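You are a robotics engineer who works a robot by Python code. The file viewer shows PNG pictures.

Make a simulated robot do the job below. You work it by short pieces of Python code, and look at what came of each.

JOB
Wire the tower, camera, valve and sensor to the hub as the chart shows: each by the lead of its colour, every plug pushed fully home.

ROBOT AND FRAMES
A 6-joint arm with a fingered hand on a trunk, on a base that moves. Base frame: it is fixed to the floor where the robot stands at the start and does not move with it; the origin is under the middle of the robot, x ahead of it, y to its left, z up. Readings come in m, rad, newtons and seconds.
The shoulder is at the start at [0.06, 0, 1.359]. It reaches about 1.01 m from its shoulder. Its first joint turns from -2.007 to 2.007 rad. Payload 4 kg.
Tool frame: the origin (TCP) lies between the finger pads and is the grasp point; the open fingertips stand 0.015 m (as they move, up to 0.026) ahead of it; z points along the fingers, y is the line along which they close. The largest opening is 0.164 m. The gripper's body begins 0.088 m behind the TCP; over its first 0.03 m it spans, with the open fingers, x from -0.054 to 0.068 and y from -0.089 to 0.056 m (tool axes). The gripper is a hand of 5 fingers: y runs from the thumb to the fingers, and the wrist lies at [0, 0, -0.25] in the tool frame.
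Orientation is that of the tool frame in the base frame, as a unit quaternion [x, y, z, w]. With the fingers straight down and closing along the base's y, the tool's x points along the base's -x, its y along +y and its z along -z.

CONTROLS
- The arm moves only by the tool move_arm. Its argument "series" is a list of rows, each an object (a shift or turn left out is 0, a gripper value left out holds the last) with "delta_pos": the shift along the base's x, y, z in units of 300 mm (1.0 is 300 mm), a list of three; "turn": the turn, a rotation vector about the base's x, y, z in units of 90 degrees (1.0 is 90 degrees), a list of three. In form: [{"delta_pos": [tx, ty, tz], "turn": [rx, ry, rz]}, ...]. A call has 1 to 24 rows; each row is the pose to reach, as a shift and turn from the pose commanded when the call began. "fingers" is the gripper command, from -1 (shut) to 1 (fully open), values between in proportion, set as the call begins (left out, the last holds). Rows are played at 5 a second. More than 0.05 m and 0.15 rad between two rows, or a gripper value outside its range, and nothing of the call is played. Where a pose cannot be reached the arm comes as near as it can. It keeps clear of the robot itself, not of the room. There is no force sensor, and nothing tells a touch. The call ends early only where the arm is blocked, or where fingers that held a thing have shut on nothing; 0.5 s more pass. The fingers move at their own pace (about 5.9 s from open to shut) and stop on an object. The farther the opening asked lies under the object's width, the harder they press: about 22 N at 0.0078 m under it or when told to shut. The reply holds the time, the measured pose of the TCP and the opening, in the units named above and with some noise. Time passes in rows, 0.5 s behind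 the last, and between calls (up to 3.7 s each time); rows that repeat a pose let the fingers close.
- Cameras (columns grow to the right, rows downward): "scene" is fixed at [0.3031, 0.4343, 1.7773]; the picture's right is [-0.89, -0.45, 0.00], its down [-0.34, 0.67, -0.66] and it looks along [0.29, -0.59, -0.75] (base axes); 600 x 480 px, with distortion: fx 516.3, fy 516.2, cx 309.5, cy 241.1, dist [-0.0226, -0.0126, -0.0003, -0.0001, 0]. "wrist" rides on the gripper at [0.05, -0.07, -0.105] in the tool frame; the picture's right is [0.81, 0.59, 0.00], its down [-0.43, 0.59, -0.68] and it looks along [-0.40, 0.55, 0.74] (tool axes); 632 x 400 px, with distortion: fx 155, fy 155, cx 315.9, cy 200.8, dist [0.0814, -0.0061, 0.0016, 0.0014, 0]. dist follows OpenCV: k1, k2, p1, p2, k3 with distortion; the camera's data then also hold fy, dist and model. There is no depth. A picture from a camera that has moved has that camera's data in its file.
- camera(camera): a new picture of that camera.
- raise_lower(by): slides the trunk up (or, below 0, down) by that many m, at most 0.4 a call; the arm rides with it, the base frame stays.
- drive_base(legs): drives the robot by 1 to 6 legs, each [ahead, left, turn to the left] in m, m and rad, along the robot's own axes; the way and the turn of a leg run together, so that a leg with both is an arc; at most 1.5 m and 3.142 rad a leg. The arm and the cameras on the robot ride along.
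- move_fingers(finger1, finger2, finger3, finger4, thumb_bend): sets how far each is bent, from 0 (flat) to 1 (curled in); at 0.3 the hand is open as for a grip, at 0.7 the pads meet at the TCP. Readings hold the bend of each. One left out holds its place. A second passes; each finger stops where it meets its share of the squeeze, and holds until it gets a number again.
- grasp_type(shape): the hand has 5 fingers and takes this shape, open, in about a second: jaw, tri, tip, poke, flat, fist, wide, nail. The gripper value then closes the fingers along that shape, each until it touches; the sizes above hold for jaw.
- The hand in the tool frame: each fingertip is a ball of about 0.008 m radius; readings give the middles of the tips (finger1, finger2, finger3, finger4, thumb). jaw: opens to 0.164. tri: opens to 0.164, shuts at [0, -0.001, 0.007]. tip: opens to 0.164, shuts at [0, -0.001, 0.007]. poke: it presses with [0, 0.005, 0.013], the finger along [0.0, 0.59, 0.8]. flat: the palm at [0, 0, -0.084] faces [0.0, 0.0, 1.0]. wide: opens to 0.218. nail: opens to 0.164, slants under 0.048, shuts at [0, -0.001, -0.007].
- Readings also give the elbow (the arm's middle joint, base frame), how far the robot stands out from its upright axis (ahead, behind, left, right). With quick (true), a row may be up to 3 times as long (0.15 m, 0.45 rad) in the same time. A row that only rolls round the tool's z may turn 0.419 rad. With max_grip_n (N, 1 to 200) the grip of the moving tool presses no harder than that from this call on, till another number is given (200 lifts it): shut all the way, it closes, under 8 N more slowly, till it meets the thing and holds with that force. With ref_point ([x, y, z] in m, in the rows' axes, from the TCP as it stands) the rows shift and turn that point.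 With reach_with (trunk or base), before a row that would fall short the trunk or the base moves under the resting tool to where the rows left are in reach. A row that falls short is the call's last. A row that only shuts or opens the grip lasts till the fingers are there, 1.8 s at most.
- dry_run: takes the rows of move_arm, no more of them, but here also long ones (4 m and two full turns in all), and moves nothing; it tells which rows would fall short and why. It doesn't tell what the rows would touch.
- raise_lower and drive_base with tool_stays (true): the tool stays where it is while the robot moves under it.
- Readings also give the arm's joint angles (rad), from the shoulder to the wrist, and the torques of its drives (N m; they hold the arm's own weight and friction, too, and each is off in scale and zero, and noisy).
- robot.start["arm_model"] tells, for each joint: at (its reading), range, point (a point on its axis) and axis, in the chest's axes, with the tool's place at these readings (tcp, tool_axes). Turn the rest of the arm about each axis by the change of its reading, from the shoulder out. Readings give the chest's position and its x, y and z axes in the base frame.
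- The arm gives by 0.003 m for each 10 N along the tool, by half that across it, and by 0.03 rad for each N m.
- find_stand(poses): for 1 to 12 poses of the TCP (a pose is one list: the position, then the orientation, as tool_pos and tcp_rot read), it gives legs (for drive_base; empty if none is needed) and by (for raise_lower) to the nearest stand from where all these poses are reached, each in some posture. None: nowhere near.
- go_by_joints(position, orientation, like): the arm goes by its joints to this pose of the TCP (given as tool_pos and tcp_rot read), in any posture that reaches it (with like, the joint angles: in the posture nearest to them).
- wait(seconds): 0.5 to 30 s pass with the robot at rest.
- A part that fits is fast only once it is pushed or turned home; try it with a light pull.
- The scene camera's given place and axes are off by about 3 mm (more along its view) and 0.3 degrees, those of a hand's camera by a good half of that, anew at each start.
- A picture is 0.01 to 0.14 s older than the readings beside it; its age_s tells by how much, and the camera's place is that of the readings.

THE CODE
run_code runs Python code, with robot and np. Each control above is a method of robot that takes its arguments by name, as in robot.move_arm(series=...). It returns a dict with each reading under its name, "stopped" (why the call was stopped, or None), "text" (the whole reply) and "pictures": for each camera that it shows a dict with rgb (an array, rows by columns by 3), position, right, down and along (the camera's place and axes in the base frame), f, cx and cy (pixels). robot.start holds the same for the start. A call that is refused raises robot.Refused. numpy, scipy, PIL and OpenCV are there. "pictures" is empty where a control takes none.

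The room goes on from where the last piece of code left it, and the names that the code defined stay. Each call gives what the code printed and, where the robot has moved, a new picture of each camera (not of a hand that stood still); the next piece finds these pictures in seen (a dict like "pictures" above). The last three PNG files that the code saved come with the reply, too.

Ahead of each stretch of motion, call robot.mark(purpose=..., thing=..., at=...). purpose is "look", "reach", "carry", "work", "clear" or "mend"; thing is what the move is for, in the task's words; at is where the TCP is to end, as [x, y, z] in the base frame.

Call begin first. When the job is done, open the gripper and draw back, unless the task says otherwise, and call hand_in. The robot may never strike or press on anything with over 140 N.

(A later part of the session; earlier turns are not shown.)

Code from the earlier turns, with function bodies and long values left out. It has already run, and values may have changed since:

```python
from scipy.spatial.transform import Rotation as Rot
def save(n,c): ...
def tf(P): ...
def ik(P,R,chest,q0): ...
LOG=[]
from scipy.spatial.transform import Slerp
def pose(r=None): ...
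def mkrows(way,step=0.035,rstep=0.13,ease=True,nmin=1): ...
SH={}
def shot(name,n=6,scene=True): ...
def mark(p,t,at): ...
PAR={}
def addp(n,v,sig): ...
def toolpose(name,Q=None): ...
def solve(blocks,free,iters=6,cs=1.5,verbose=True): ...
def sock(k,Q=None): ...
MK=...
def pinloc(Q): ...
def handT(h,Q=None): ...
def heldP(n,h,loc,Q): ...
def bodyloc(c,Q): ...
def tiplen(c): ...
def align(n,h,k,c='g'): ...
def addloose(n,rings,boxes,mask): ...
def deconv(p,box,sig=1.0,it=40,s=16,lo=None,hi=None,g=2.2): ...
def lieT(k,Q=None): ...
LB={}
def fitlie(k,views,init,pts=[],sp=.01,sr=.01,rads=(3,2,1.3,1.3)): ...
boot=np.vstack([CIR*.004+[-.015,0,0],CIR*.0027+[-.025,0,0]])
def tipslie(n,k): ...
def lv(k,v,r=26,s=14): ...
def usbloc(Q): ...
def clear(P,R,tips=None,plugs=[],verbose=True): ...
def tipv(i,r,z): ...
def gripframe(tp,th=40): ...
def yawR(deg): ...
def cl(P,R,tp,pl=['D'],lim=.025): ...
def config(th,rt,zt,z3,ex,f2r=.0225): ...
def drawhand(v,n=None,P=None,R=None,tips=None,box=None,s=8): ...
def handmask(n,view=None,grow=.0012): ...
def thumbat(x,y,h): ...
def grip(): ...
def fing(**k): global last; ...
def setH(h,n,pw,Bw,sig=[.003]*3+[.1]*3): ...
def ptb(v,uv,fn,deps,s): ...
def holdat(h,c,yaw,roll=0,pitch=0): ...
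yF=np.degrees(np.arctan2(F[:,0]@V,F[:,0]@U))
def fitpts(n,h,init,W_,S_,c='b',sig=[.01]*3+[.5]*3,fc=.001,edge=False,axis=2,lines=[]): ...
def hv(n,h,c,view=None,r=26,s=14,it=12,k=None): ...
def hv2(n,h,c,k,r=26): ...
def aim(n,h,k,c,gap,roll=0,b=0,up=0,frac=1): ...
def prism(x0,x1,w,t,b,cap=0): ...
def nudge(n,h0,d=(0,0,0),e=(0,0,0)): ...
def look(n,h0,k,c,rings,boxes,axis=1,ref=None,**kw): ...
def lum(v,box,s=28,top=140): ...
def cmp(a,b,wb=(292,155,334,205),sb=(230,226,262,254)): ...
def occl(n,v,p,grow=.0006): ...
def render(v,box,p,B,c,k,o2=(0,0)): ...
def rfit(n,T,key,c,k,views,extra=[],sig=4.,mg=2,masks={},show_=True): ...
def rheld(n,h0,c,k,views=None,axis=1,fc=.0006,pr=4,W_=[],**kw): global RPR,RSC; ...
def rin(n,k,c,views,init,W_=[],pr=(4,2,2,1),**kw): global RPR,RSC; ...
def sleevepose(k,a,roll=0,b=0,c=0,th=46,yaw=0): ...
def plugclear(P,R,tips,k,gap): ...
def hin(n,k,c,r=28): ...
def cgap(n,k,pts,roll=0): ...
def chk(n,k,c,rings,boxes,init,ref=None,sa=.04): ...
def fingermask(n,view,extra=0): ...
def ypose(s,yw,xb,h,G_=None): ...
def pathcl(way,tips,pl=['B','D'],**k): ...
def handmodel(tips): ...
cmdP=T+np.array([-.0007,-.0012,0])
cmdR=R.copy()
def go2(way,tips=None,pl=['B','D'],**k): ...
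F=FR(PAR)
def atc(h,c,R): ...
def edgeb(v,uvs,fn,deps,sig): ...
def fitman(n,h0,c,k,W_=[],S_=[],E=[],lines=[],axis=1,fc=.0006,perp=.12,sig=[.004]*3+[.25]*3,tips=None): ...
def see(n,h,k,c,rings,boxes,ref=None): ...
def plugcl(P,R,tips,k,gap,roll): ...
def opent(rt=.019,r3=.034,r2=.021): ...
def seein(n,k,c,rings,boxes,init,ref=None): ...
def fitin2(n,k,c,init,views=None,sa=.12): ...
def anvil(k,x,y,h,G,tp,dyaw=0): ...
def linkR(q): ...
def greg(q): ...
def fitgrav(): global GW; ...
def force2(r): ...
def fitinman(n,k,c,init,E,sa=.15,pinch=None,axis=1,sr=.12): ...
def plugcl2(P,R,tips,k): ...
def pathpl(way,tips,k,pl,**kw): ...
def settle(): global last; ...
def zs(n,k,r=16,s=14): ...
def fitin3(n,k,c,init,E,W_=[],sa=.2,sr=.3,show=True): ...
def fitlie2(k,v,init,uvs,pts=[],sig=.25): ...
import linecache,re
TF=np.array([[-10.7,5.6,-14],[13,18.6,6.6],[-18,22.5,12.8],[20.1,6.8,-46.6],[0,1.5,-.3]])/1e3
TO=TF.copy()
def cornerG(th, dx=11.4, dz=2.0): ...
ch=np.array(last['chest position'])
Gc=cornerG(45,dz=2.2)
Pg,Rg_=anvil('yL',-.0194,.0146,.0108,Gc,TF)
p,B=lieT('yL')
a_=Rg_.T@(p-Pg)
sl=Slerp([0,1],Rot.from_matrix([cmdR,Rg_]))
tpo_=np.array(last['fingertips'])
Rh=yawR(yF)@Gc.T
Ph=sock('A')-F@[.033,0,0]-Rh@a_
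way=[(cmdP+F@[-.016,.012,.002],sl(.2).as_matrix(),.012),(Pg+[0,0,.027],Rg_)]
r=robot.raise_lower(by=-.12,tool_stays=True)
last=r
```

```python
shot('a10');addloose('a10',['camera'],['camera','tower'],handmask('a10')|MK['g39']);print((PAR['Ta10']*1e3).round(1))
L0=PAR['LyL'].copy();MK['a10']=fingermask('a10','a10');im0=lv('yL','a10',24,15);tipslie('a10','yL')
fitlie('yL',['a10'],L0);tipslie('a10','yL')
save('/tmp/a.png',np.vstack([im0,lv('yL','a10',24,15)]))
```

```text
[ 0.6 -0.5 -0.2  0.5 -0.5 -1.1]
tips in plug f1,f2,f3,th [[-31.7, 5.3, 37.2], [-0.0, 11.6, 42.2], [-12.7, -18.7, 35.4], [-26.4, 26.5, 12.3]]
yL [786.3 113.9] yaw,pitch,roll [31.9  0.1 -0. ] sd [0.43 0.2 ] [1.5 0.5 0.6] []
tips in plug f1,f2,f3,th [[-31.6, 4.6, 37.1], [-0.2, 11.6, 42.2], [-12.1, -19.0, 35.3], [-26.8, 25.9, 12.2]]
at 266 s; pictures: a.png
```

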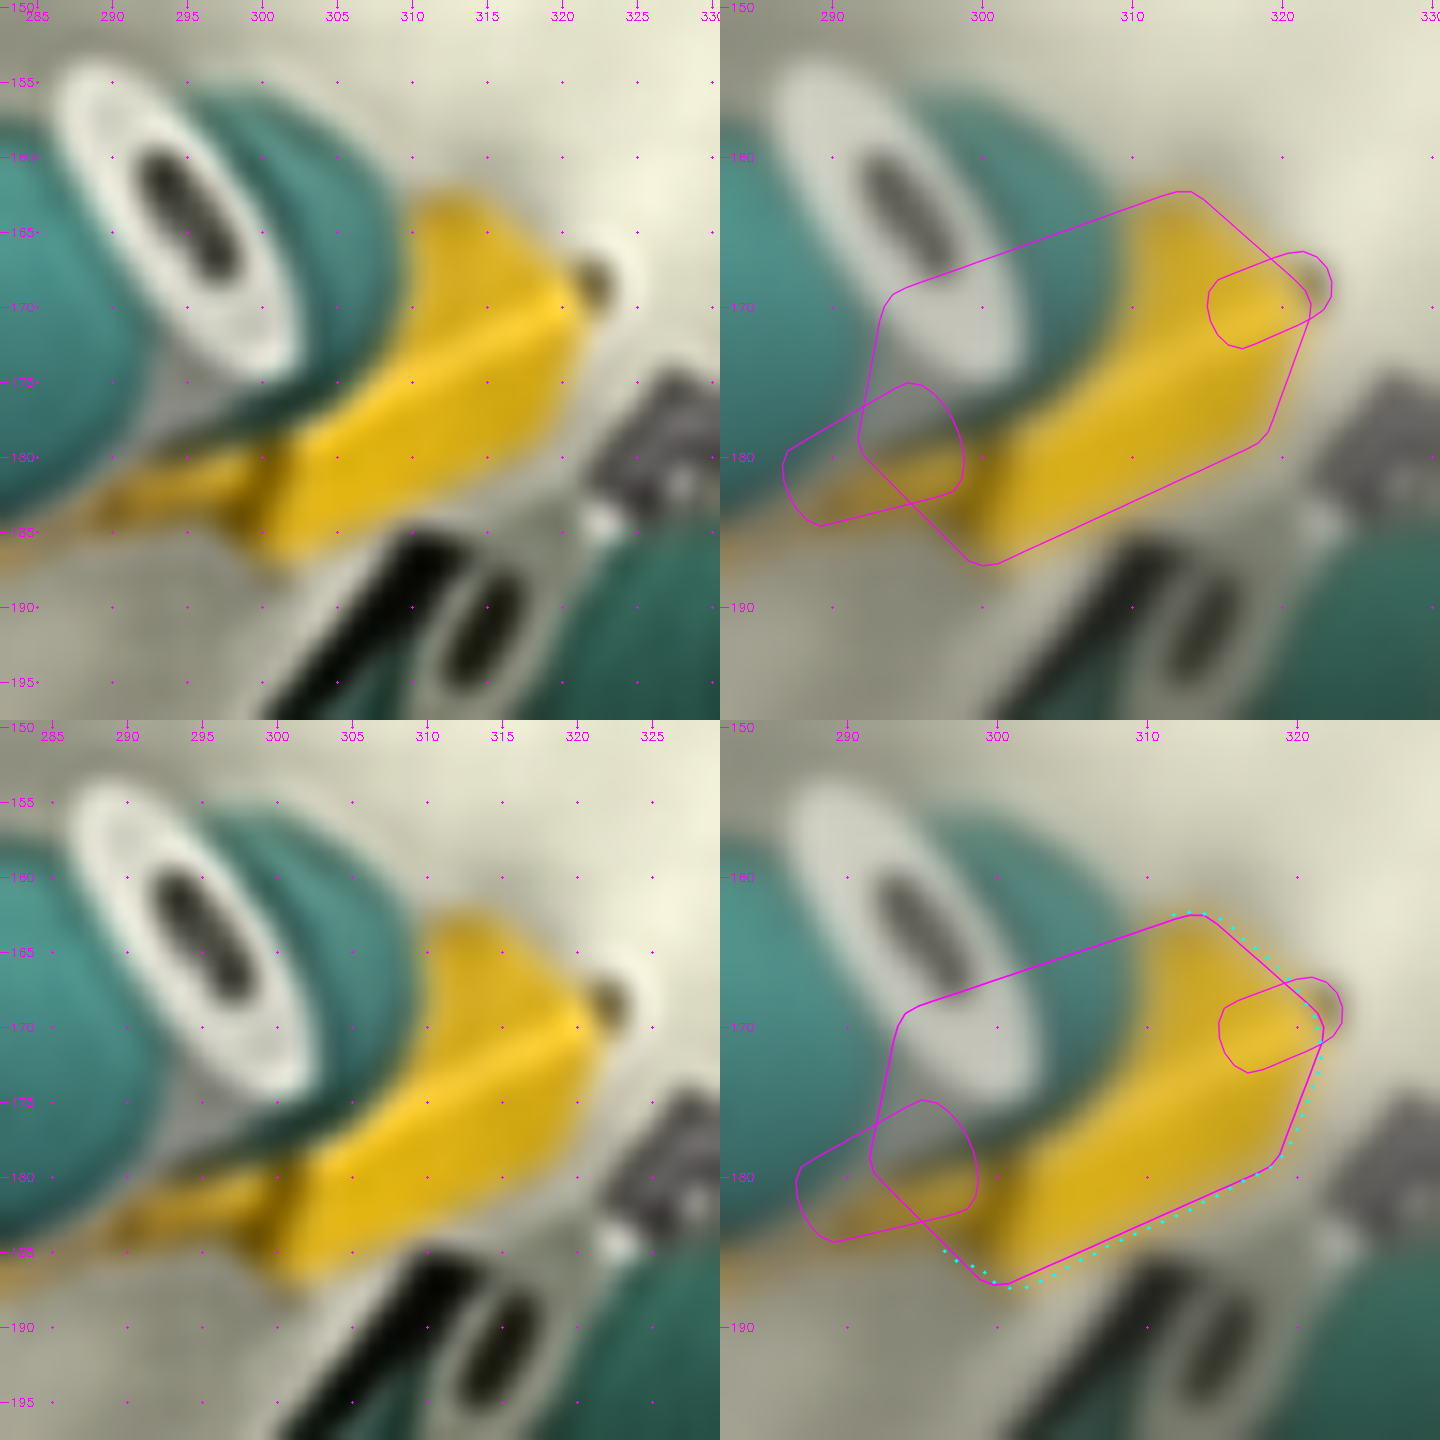

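```python
PAR['LyL'][2]=np.radians(32.4);p,B=lieT('yL')
fing(thumb_bend=.785,finger2=.628)
T,R=toolpose('a10');th_=(np.array(last['fingertips'][4])+[0,.0012,.0002])/2
d=np.array([-.0189,.0152,.0034])-(T+R@th_-p)@B;print(d*1e3)
go2([(cmdP+B@(d*[1,1,.45]),cmdR),(cmdP+B@d,cmdR)],step=.009);grip()
shot('a11');addloose('a11',['camera'],['camera','tower'],handmask('a11')|MK['g39']);print((PAR['Ta11']*1e3).round(1));tipslie('a11','yL');print(force2(last),force2(SH['a10']['r']))
LB['yL']=[];save('/tmp/a.png',np.vstack([lv('yL','a11',24,15),lv('yL','a11_s',18,20)]))
```

```text
t 267.2 None bend [0.83, 0.62, 0.58, 1.0, 0.73] f3 [-19.4  27.2   5.8] r33.4 th [ 0.  -0.4  1. ] d34.1
[  1.01864267   1.83534341 -26.99633651]
4 rows min [ 0.31  0.01  0.    1.82  0.55  0.6  -0.26] max [ 0.31  0.02  0.    1.86  0.59  0.65 -0.21] maxstep 0.02 err 0.0
 rows 4 err mm uvz [1.1 0.4 0.4] mrad [-1.1 -2.5 -5.1]
bend [0.83, 0.62, 0.58, 1.0, 0.75] f3 [-19.4  27.2   5.8] r33.4 th [0.5 0.7 0.1] d33.6
[-0.2 -0.9  0.5  0.9 -0.3 -0.9]
tips in plug f1,f2,f3,th [[-30.4, 5.1, 11.8], [2.7, 14.8, 16.2], [-10.1, -16.7, 7.8], [-17.6, 15.8, 3.5]]
[ 1.   0.  -0.6] [ 1.7  0.7 -1.3]
at 268 s; pictures: scene, wrist, a.png
```

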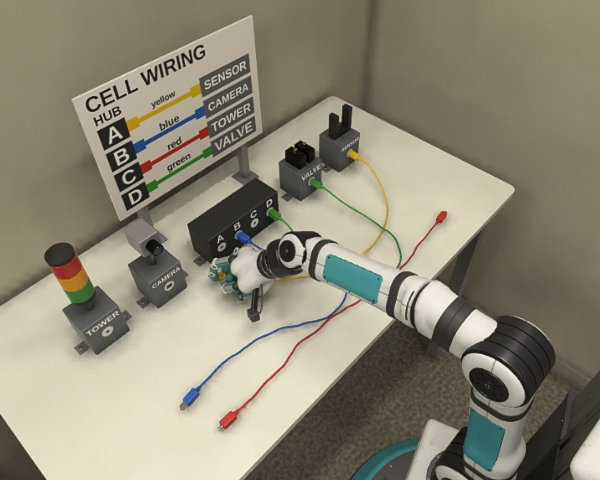

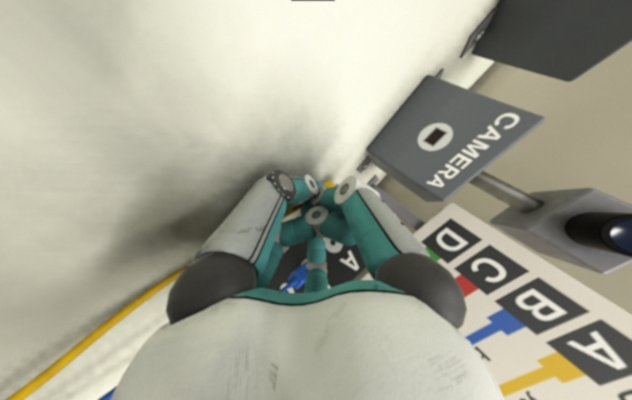

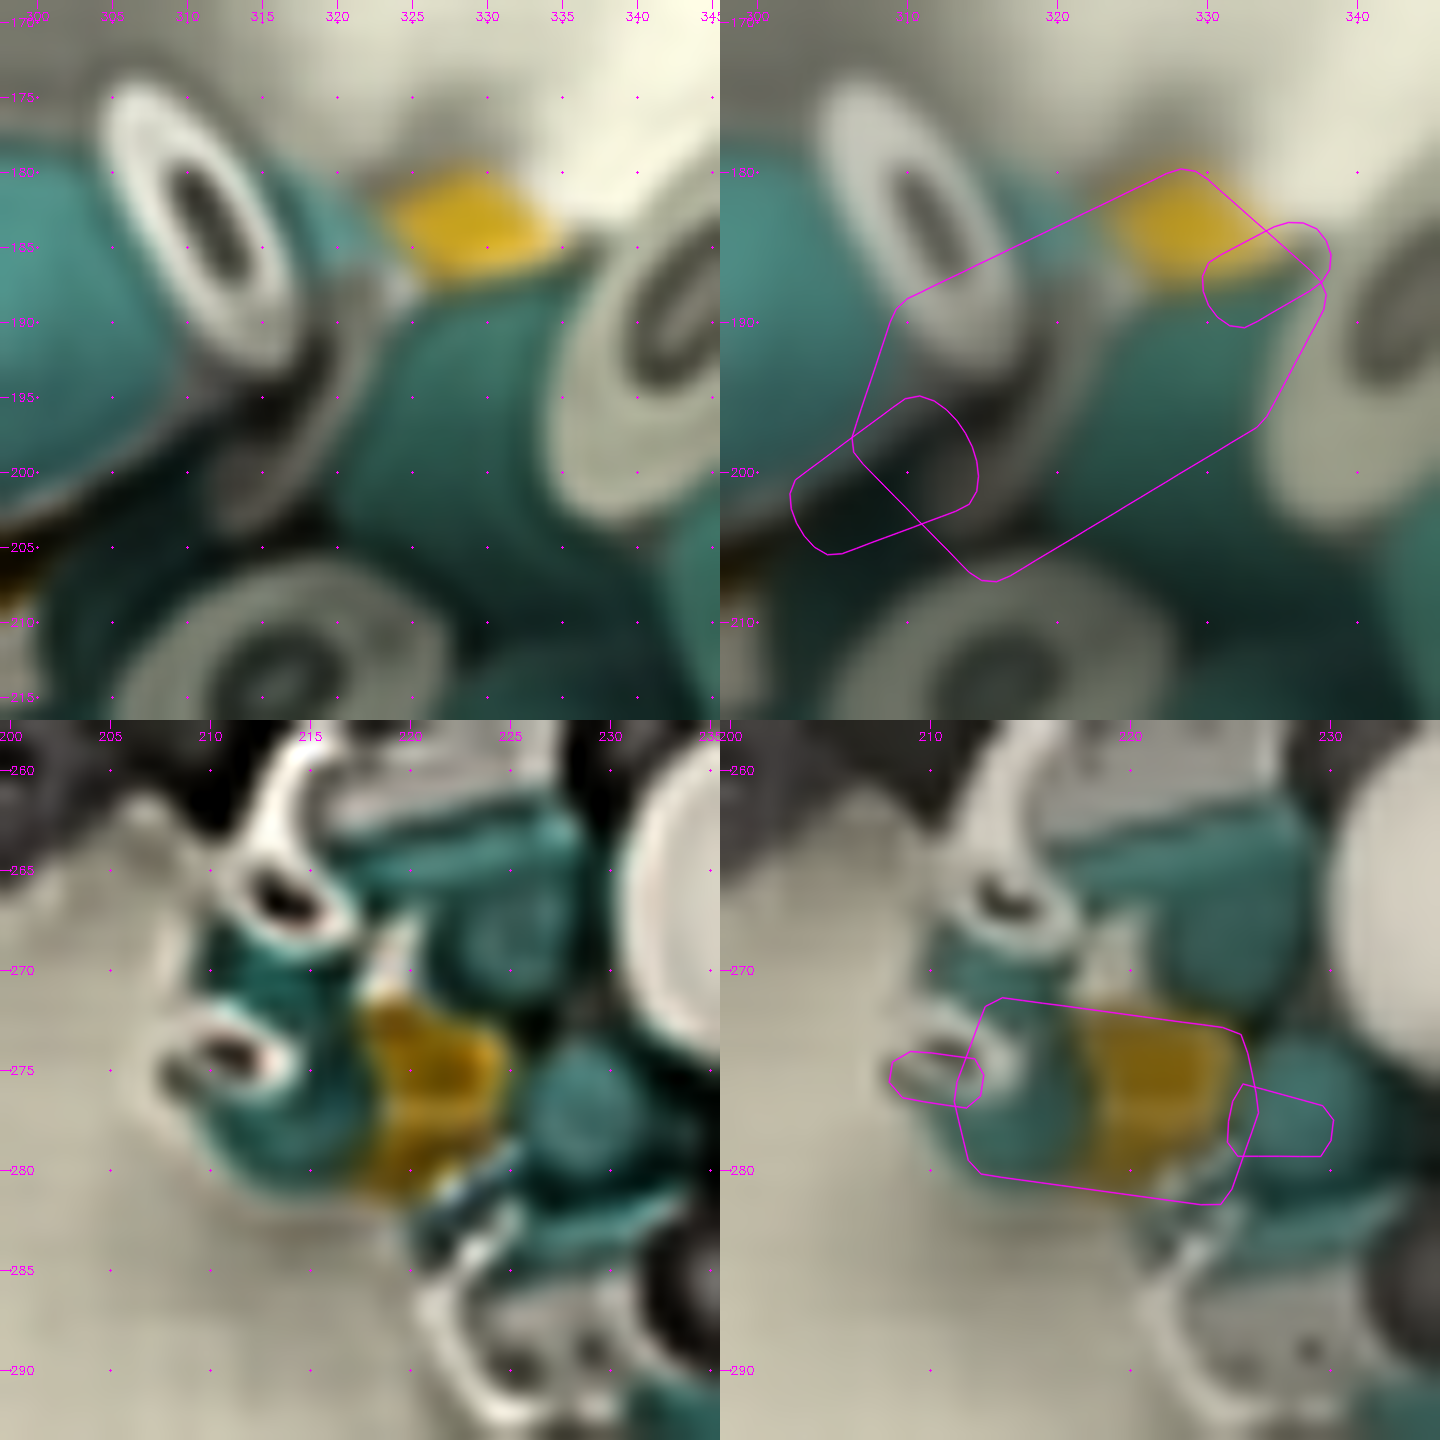

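```python
go2([(cmdP+B@[-.0009,-.0005,-.0009],cmdR)])
fing(finger3=.69)
shot('a12');addloose('a12',['camera'],['camera','tower'],handmask('a12')|MK['g39']);print((PAR['Ta12']*1e3).round(1));tipslie('a12','yL');print(force2(last))
save('/tmp/a.png',np.vstack([lv('yL','a12',24,15),lv('yL','a12_s',18,20)]))
```

```text
Traceback (most recent call last):
  File "code235", line 1, in <module>
    go2([(cmdP+B@[-.0009,-.0005,-.0009],cmdR)])
    ~~~^^^^^^^^^^^^^^^^^^^^^^^^^^^^^^^^^^^^^^^^
  File "code125", line 4, in go2
    assert qpath(way,**kk)<.0005,'unreachable'
           ~~~~~^^^^^^^^^^
  File "code23", line 12, in qpath
    Qs=np.array(Qs);print(len(P),'rows min',Qs.min(0).round(2),'max',Qs.max(0).round(2),'maxstep',np.abs(np.diff(Qs,axis=0)).max().round(2),'err',round(E,4));return E
                                                                                                  ~~~~~~~~~~~~~~~~~~~~~~~~~~~~~~^^
ValueError: zero-size array to reduction operation maximum which has no identity
at 268 s; pictures: none, as the robot has not moved
```

```python
def qpath(way,**k):
    q=last['joint angles'];P,R=mkrows(way,**k);Qs=[np.array(q)];E=0
    for i in range(len(P)): q,e=ik(P[i],R[i].as_matrix(),np.array(last['chest position']),q);Qs.append(q);E=max(E,e)
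    Qs=np.array(Qs);print(len(P),'rows min',Qs.min(0).round(2),'max',Qs.max(0).round(2),'maxstep',np.abs(np.diff(Qs,axis=0)).max().round(2),'err',round(E,4));return E
go2([(cmdP+B@[-.0009,-.0005,-.0009],cmdR)])
fing(finger3=.69)
shot('a12');addloose('a12',['camera'],['camera','tower'],handmask('a12')|MK['g39']);print((PAR['Ta12']*1e3).round(1));tipslie('a12','yL');print(force2(last))
save('/tmp/a.png',np.vstack([lv('yL','a12',24,15),lv('yL','a12_s',18,20)]))
```

```text
1 rows min [ 0.3   0.02  0.    1.86  0.58  0.6  -0.26] max [ 0.31  0.02  0.    1.86  0.59  0.6  -0.25] maxstep 0.01 err 0.0
 rows 1 err mm uvz [ 1.  -1.7  0.6] mrad [-3.2 -1.4 -2.9]
t 270.2 None bend [0.83, 0.62, 0.58, 1.0, 0.75] f3 [-15.7  22.8  12.9] r27.7 th [0.5 0.7 0.1] d30.2
[ 0.4  0.1  0.4  0.9  0.  -0.6]
tips in plug f1,f2,f3,th [[-31.9, 3.8, 11.5], [3.1, 11.7, 15.5], [-6.9, -13.1, 1.2], [-19.1, 14.5, 3.1]]
[-0.2  0.3 -2.2]
at 270 s; pictures: scene, wrist, a.png
```

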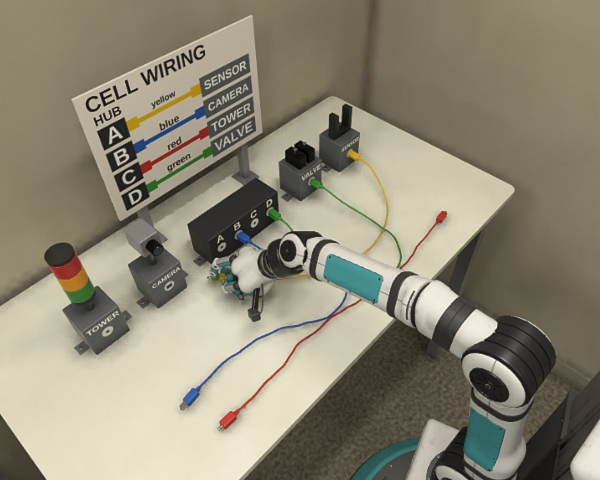

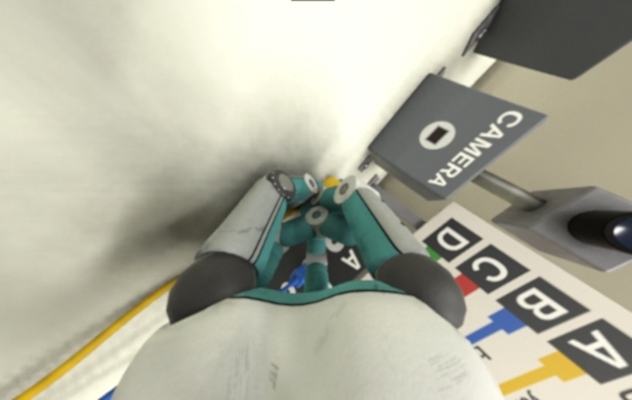

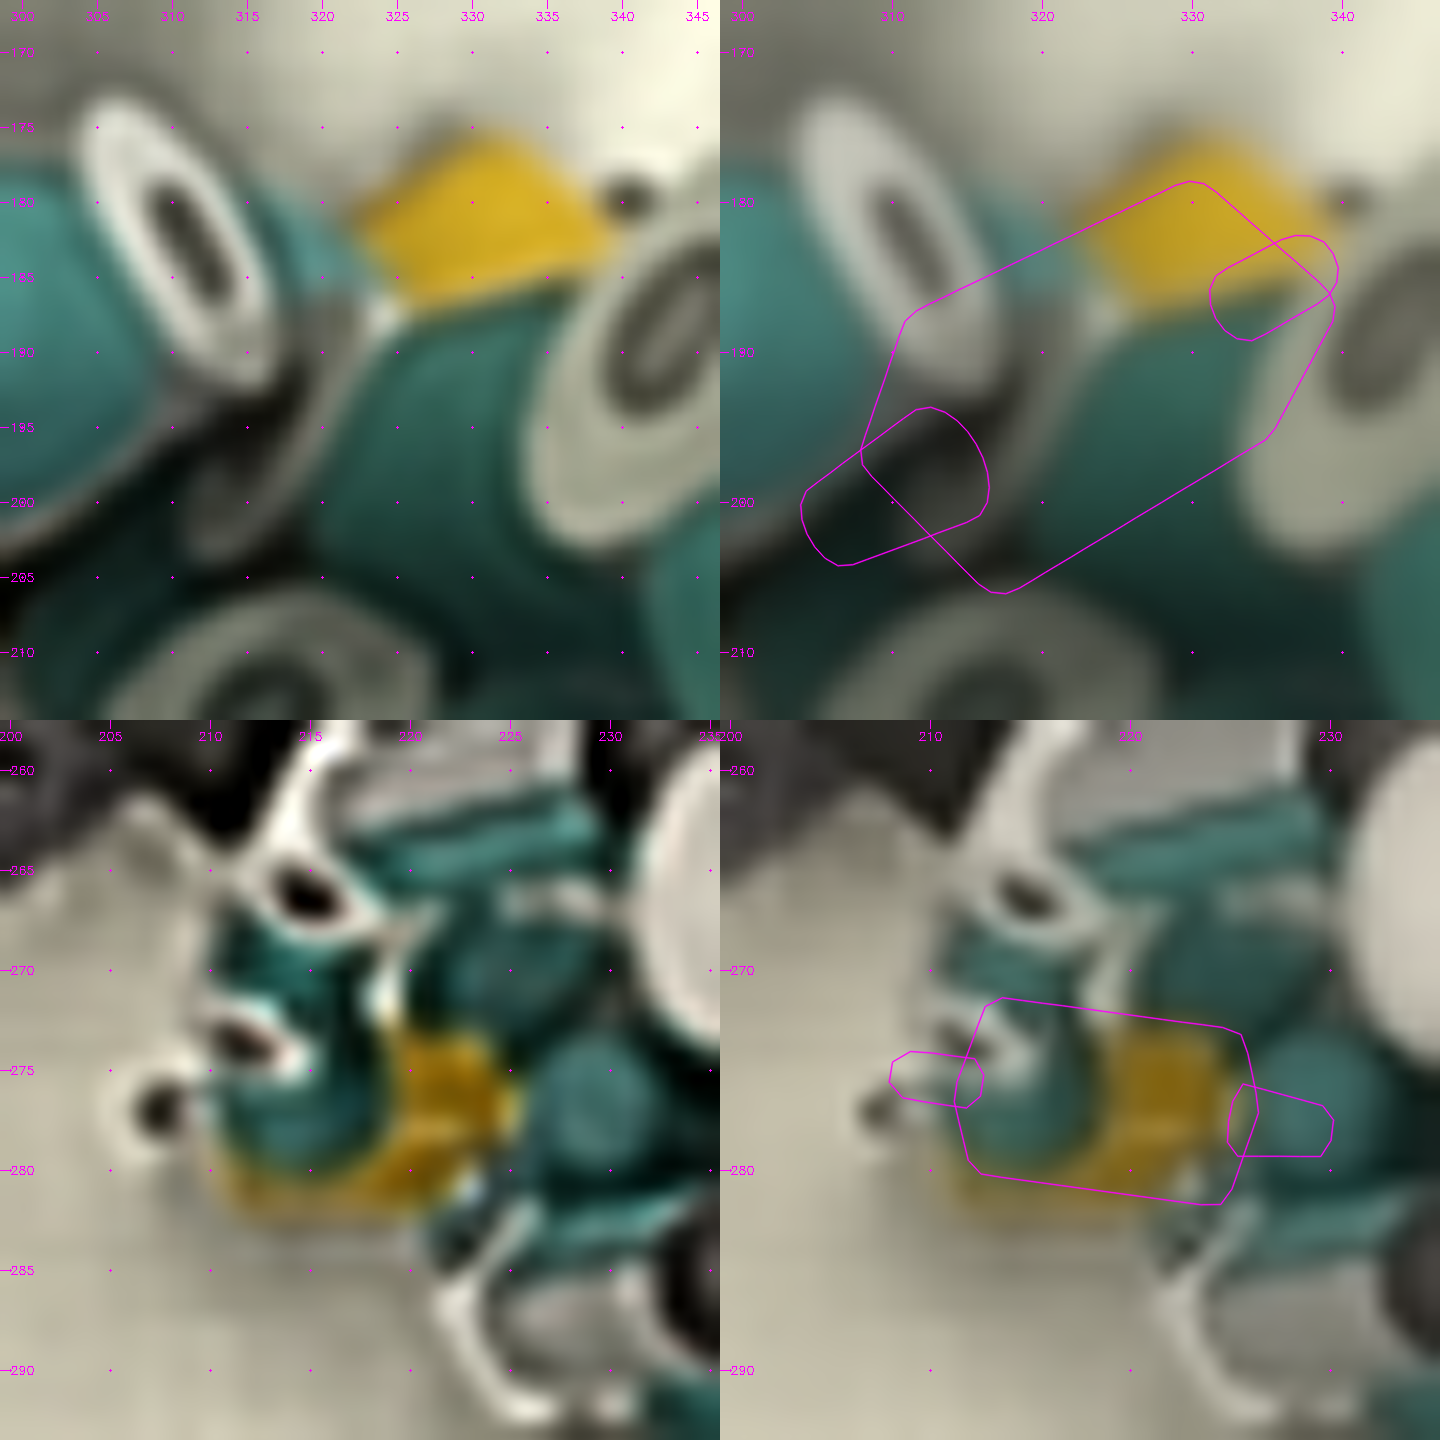

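```python
def bdist(X): d=np.abs(X)-[.014,.0066,.0066];return np.linalg.norm(np.maximum(d,0),axis=-1)-.001
def fitc(n,h0,c,k,W_=[],S_=[],E=[],fc=.0006,sig=[.003]*3+[.08,.15,.15],tips=None,eb=0):
    h='H'+n;addp(h,np.array(PAR[h0] if isinstance(h0,str) else h0).copy(),sig);tp=np.array(SH[n]['r']['fingertips']) if tips is None else tips
    B0=[ptb(v,uv,lambda Q,x=x:heldP(n,h,np.array(x)/1e3,Q),[h],s) for v,L in((n,W_),(n+'_s',S_)) for uv,x,s in L]
    for v,part,uvs,s in E:
        loc={'body':bodyloc(c,PAR),'boot':boot,'pin':pinloc(PAR) if c!='b' else usbloc(PAR)}[part]
        B0.append(edgeb(n+v,uvs,lambda Q,loc=loc:heldP(n,h,loc,Q),[h],s))
    def fcn(Q):
        a,B=handT(h,Q);return (bdist((tp[[2,4]]-a)@B)-.0075)/fc
    B0.append((fcn,[h]))
    sd=solve(B0,[h],10,cs=3.,verbose=False)[h];a,B=handT(h)
    print(h,(PAR[h][:3]*1e3).round(1),np.degrees(PAR[h][3:]).round(1),'sd',(sd[:3]*1e3).round(1),np.degrees(sd[3:]).round(1),'\n res',[b[0](PAR).round(1).tolist() for b in B0])
    print(' tips in plug f1,f2,f3,th',((tp[[0,1,2,4]]-a)@B*1e3).round(1).tolist(),'world ypr',Rot.from_matrix(F.T@toolpose(n)[1]@B).as_euler('ZYX',degrees=True).round(1))
    if k: return align(n,h,k,c)
setH('Hb','a12',*lieT('yL'))
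fitc('a12','Hb','y',None,W_=[((339.6,180.3),(22.25,0,0),.5)],S_=[((207.9,277),(22.25,0,0),.4)],E=[('','body',[(323.5,180.2),(326,178.2),(328.7,176.2),(334,176.4),(337,179)],.5),('_s','body',[(212,282.4),(216,282.4),(219.5,282.1),(210.2,280.5)],.4)])
save('/tmp/a.png',np.vstack([hv('a12','Ha12','y',r=20,s=16),hv('a12','Ha12','y','a12_s',r=20,s=16)]))
```

```text
Ha12 [  5.6 -15.3   2.7] [ 28.6   3.  -13.1] sd [0.5 0.3 0.5] [3.9 2.4 1.6] 
 res [[-0.1, 0.0], [-0.2, 0.6], [-0.9, -0.1, 0.5, -0.2, -0.3], [1.3, 0.9, -0.1, 1.5], [0.4, 0.3]]
 tips in plug f1,f2,f3,th [[-33.5, 4.2, 10.3], [2.0, 8.7, 15.2], [-10.1, -15.3, 1.1], [-19.4, 13.4, 2.2]] world ypr [38.6  1.7  1.1]
at 270 s; pictures: a.png
```

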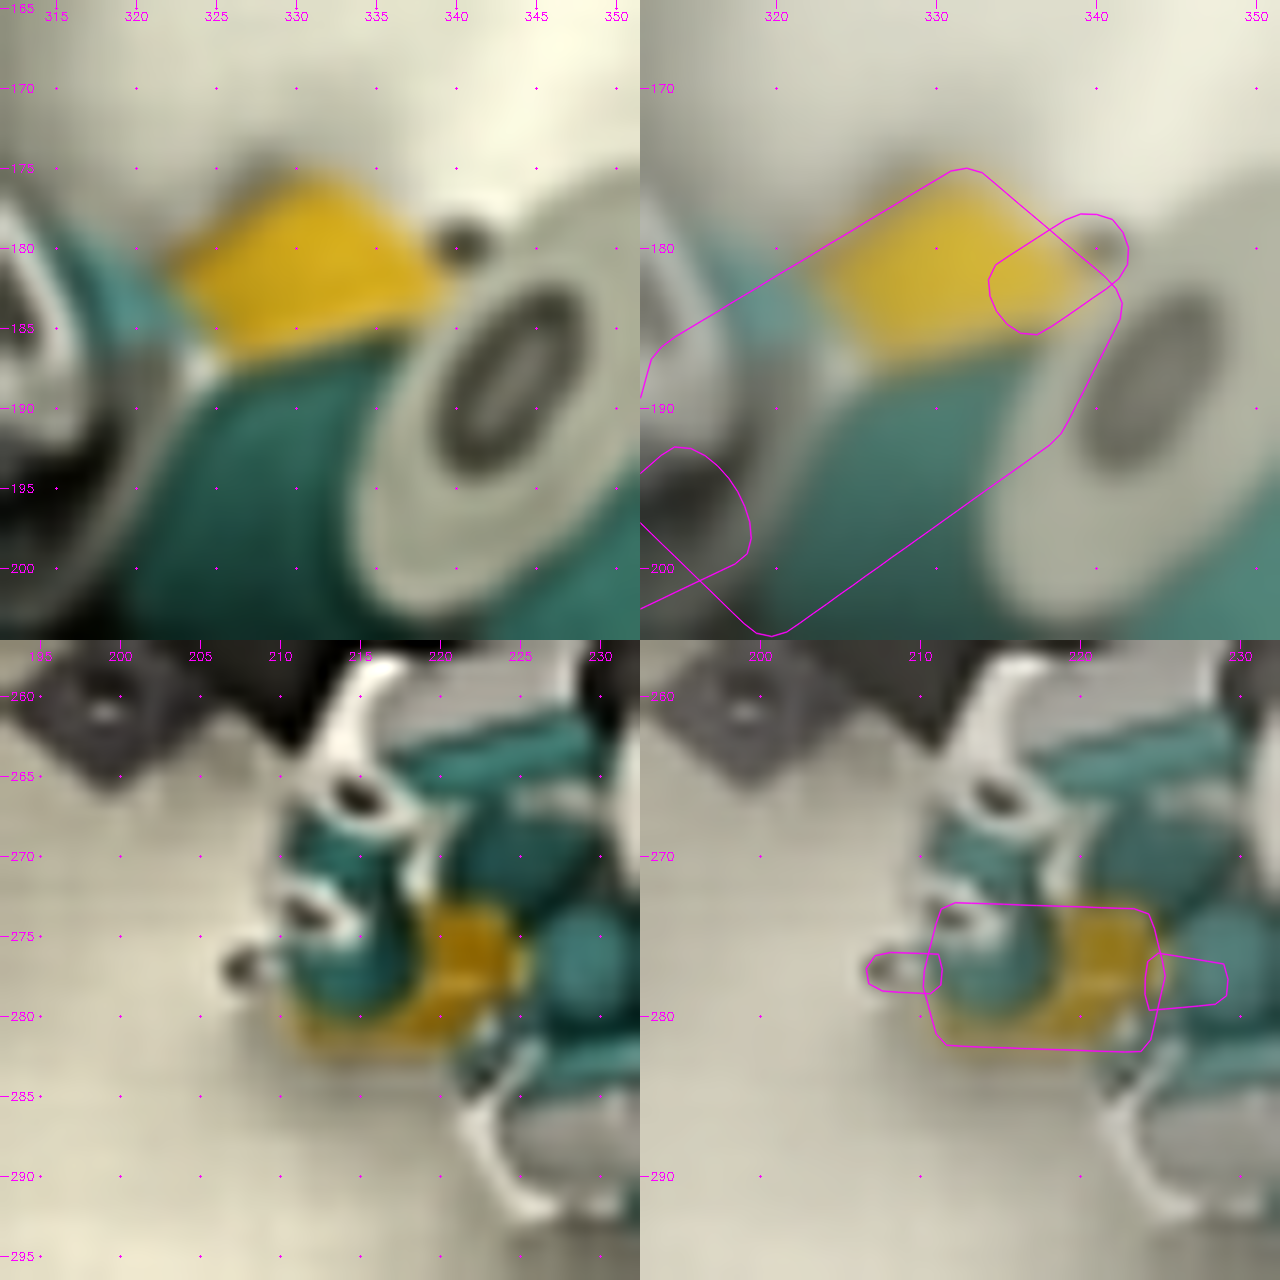

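```python
Pd,Rd=holdat('Ha12',sock('A')+F@[-.008-tiplen('y'),0,0],yF,8)
mark('carry','yellow plug to hub socket A',Pd)
go2([(cmdP+F@[-.003,-.003,.014],cmdR)],step=.007);grip()
shot('a13');addloose('a13',['camera'],['camera','tower'],handmask('a13')|MK['g39'])
save('/tmp/a.png',np.vstack([hv('a13','Ha12','y',r=20,s=16),hv('a13','Ha12','y','a13_s',r=20,s=16)]))
```

```text
3 rows min [ 0.31  0.01  0.    1.84  0.57  0.6  -0.26] max [ 0.32  0.02  0.    1.86  0.59  0.63 -0.24] maxstep 0.01 err 0.0
 rows 3 err mm uvz [-0.6 -0.3  0.3] mrad [-3.8  0.9 -4.2]
bend [0.83, 0.62, 0.58, 1.0, 0.74] f3 [-15.8  21.8  12.6] r26.9 th [0.5 0.7 0.1] d29.4
at 271 s; pictures: scene, wrist, a.png
```

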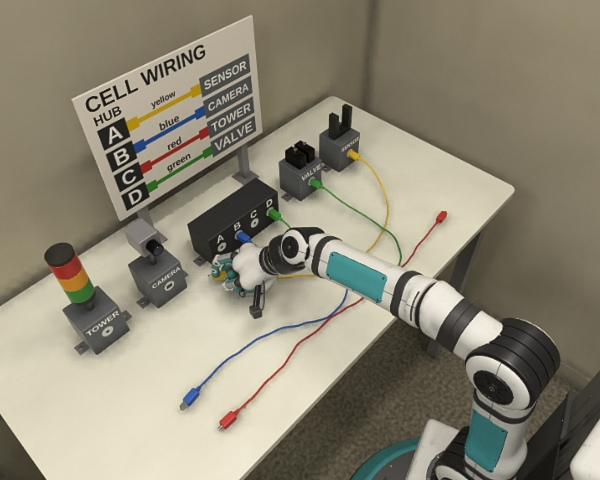

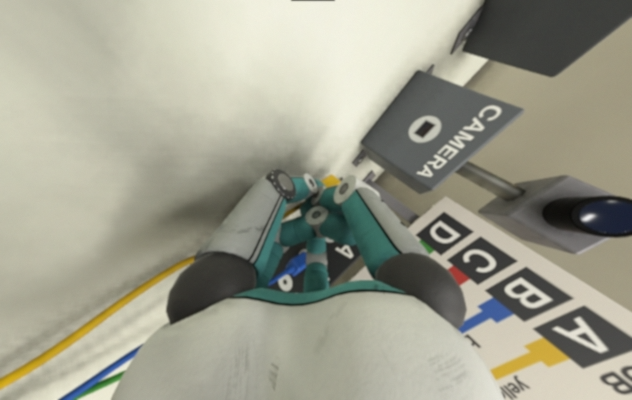

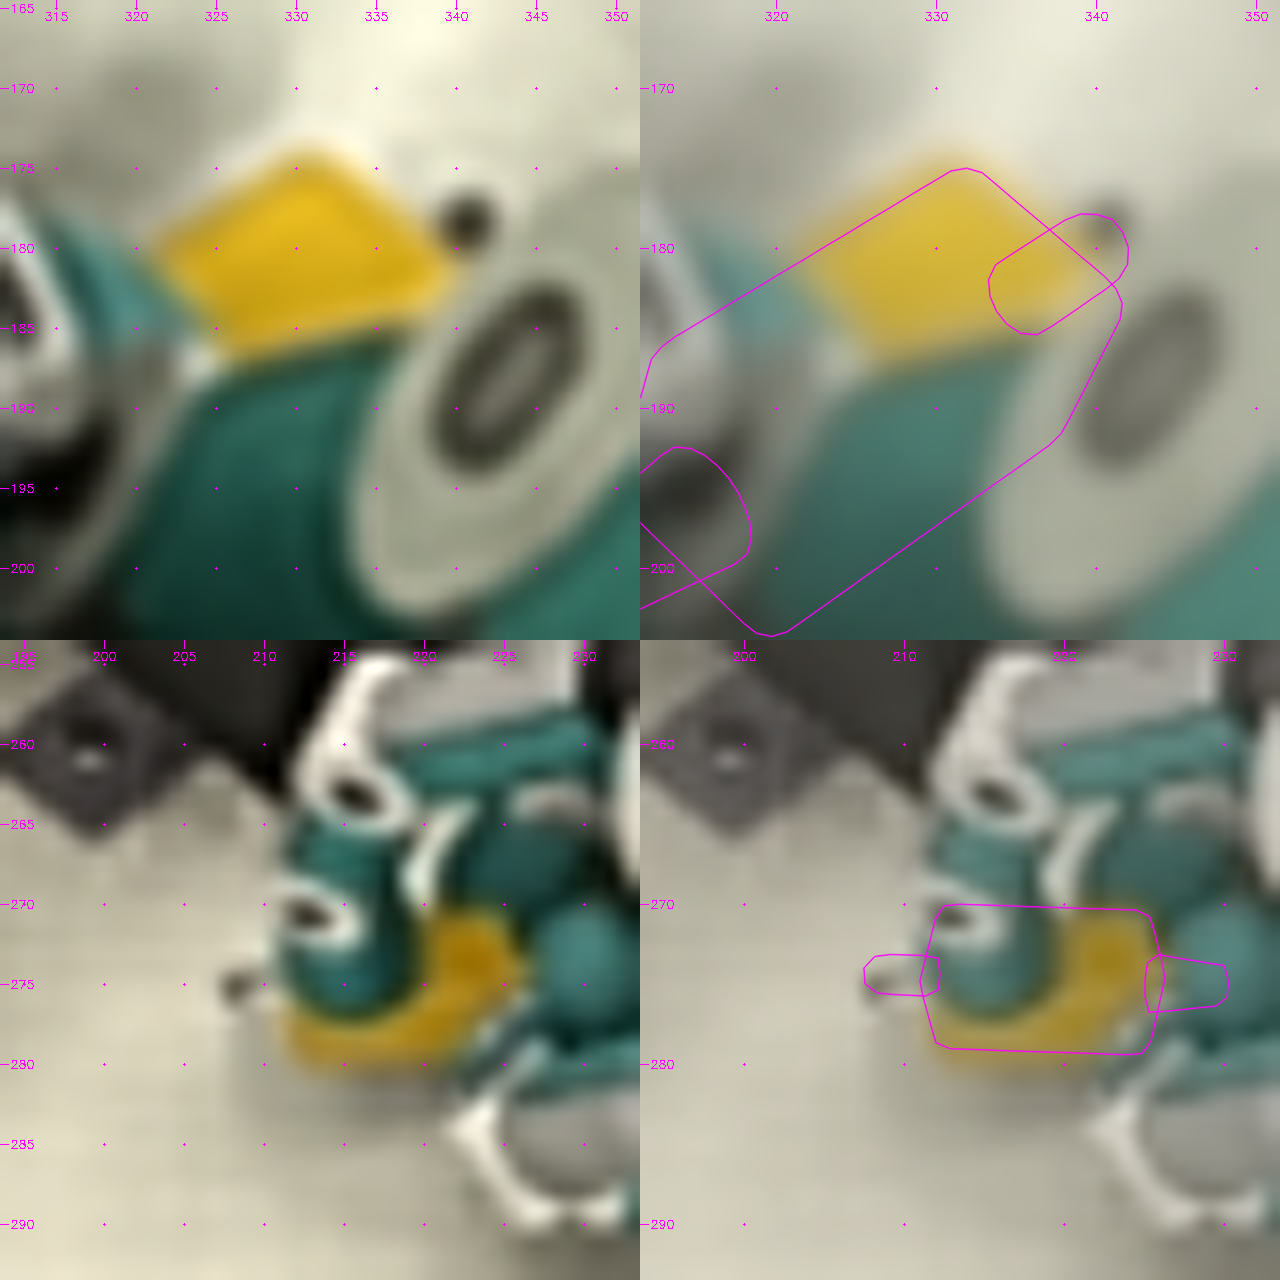

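```python
fitc('a13','Ha12','y',None,W_=[((339.9,178.7),(22.25,0,0),.4)],S_=[((208.9,275.3),(22.25,0,0),.4)],E=[('','body',[(323,178.4),(326,176.3),(328.7,174.6),(334,175.3),(337,177.7)],.5),('_s','body',[(213,280.1),(217,280),(220.5,279.7),(211.3,278)],.5)],sig=[.0015]*3+[.06]*3)
tp=np.array(last['fingertips'])
for roll in(0,10,20):
    print(roll,cl(*holdat('Ha13',sock('A')-F@[.016,0,0],yF,roll),tp,['B']))
roll=10
Pd,Rd=holdat('Ha13',sock('A')+F@[-.006-tiplen('y'),0,0],yF,roll)
Pn,Rn=holdat('Ha13',sock('A')+F@[-.018-tiplen('y'),.008,0],yF+4,roll)
go2([(Pn,Rn),(Pd,Rd,.007)],tp,['B','D'],step=.012,rstep=.1);grip()
see('a14','Ha13','A','y',['A','camera'],['hub','camera'])
```

```text
Ha13 [  5.9 -14.    2.2] [ 28.    1.  -11.1] sd [0.5 0.3 0.5] [3.1 1.8 1.3] 
 res [[-0.7, -0.1], [-0.9, -0.0], [-0.1, 0.4, 0.4, -0.4, -0.1], [0.5, 0.3, -0.3, 0.6], [-0.1, -0.3]]
 tips in plug f1,f2,f3,th [[-33.2, 4.8, 11.9], [2.6, 7.5, 16.3], [-11.5, -15.1, 1.7], [-18.8, 13.4, 3.6]] world ypr [41.4  0.9  0.6]
0 {'hub': (3.9, 'f2'), 'plugB': (12.2, 'f3')}
10 {'hub': (3.9, 'f2'), 'plugB': (7.7, 'f3')}
20 {'hub': (3.9, 'f2'), 'plugB': (4.5, 'f3')}
{'table': (17.1, 'f3', 0), 'plugB': (13.8, 'f3', 8), 'hub': (18.9, 'f2', 8)}
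9 rows min [ 0.17 -0.05  0.    1.77 -0.3   0.55 -0.23] max [0.31 0.01 0.   1.86 0.56 0.63 1.23] maxstep 0.23 err 0.0
9 rows min [ 0.17 -0.05  0.    1.77 -0.3   0.55 -0.23] max [0.31 0.01 0.   1.86 0.56 0.63 1.23] maxstep 0.23 err 0.0
 rows 9 err mm uvz [-0.5 -1.  -0.1] mrad [-3.8  3.4 -6. ]
bend [0.83, 0.62, 0.58, 1.0, 0.77] f3 [-15.7  22.7  11.9] r27.6 th [0.5 0.7 0.1] d29.8
tip - socket (in, left, up) mm [-6.51 -1.37  0.56] yaw,pitch,roll [-0.3  0.3  9.7] T [-0.  -0.2  0.8  0.2 -0.4 -2. ]
at 274 s; pictures: scene, wrist, a.png, b.png
```

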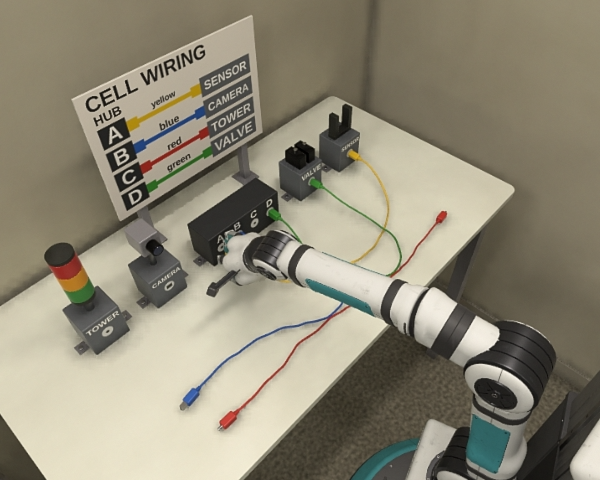

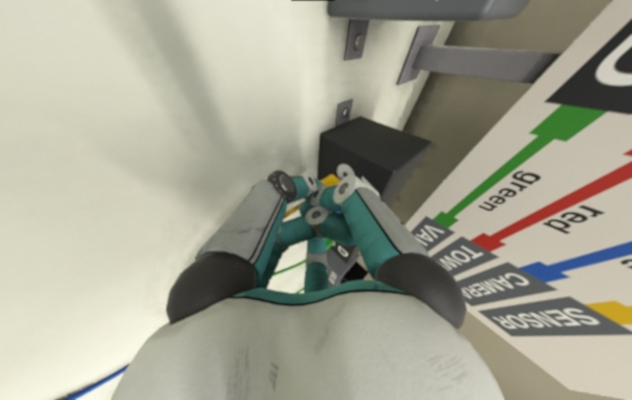

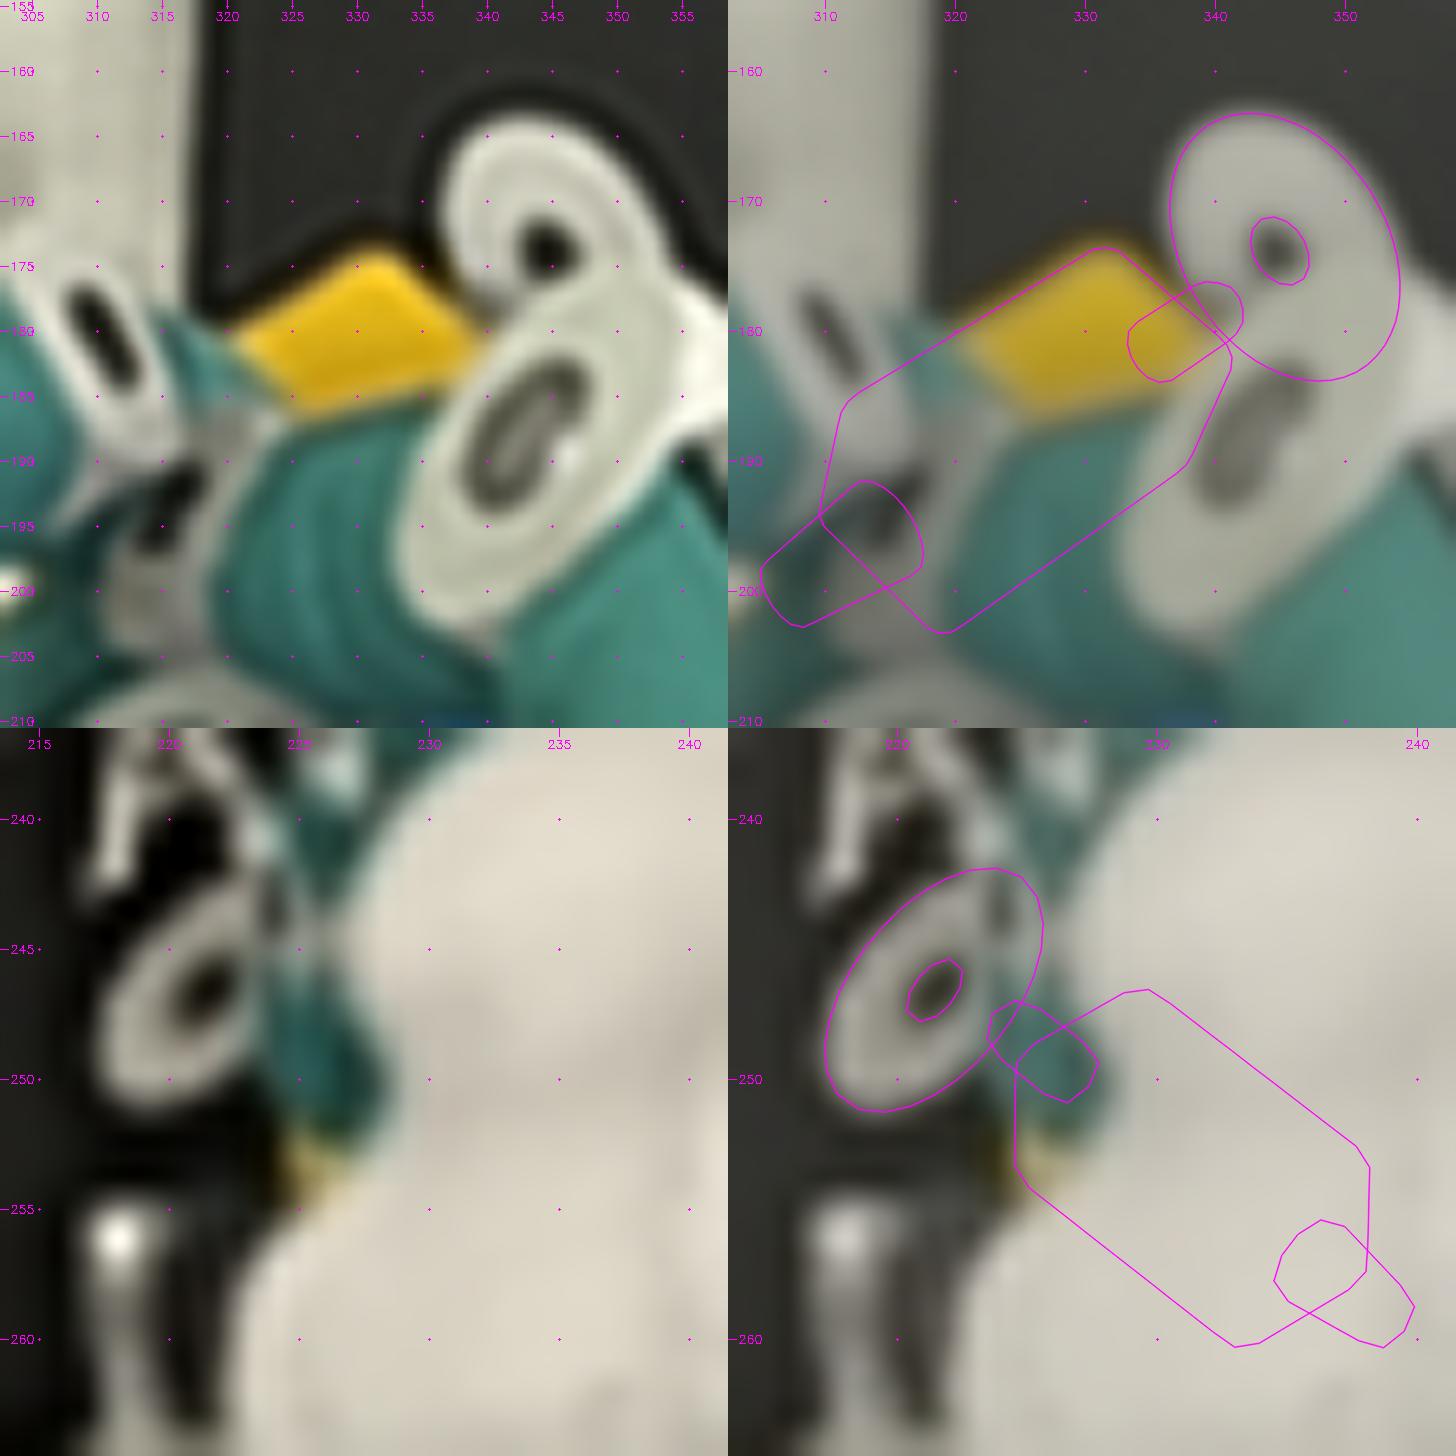

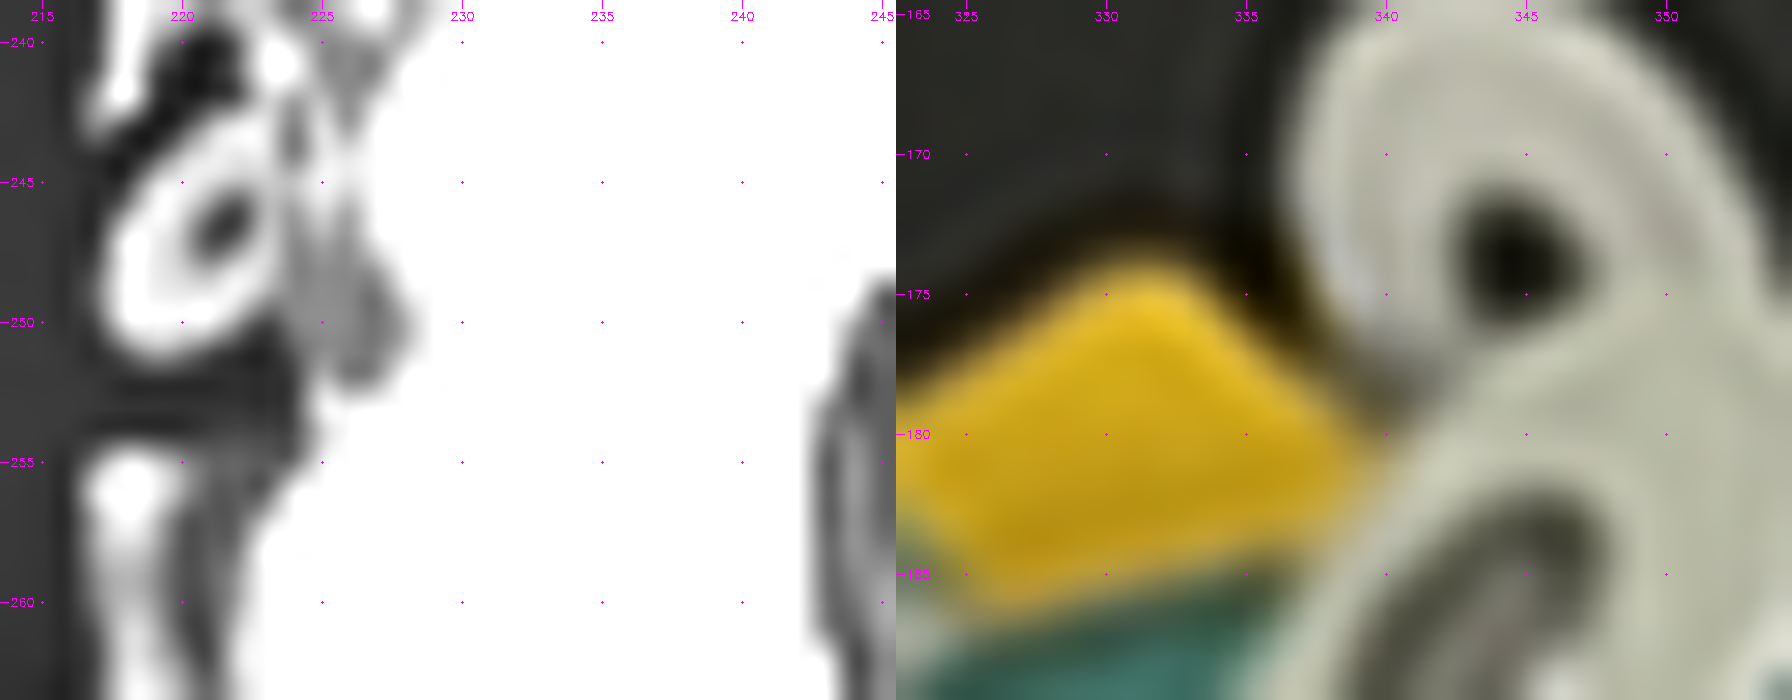

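```python
P1,R1=aim('a14','Ha13','A','y',.0018,10)
go2([(cmdP+F@[.0047,.0013,-.0005],cmdR)],step=.003);grip()
see('a15','Ha13','A','y',['A'],['hub','camera']);print(force2(last))
def strip(L,box=(318,160,356,192),s=15): save('/tmp/a.png',np.hstack([deconv(SH[n],box,s=s,it=20,hi=220) for n in L]))
```

```text
2 rows min [ 0.16  0.    0.    1.75 -0.31  0.63  1.23] max [ 0.16  0.02  0.    1.77 -0.3   0.64  1.24] maxstep 0.01 err 0.0
 rows 2 err mm uvz [ 0.5 -1.1 -0.8] mrad [-4.4  3.8 -4.2]
bend [0.83, 0.62, 0.58, 1.0, 0.77] f3 [-15.7  22.7  11.9] r27.6 th [0.5 0.7 0.1] d29.8
tip - socket (in, left, up) mm [-0.93 -0.3  -0.37] yaw,pitch,roll [-0.4  0.2  9.8] T [-0.  -0.2  1.1  0.4 -0.5 -2.4]
[ 1.   0.3 -0.8]
at 275 s; pictures: scene, wrist, a.png, b.png
```

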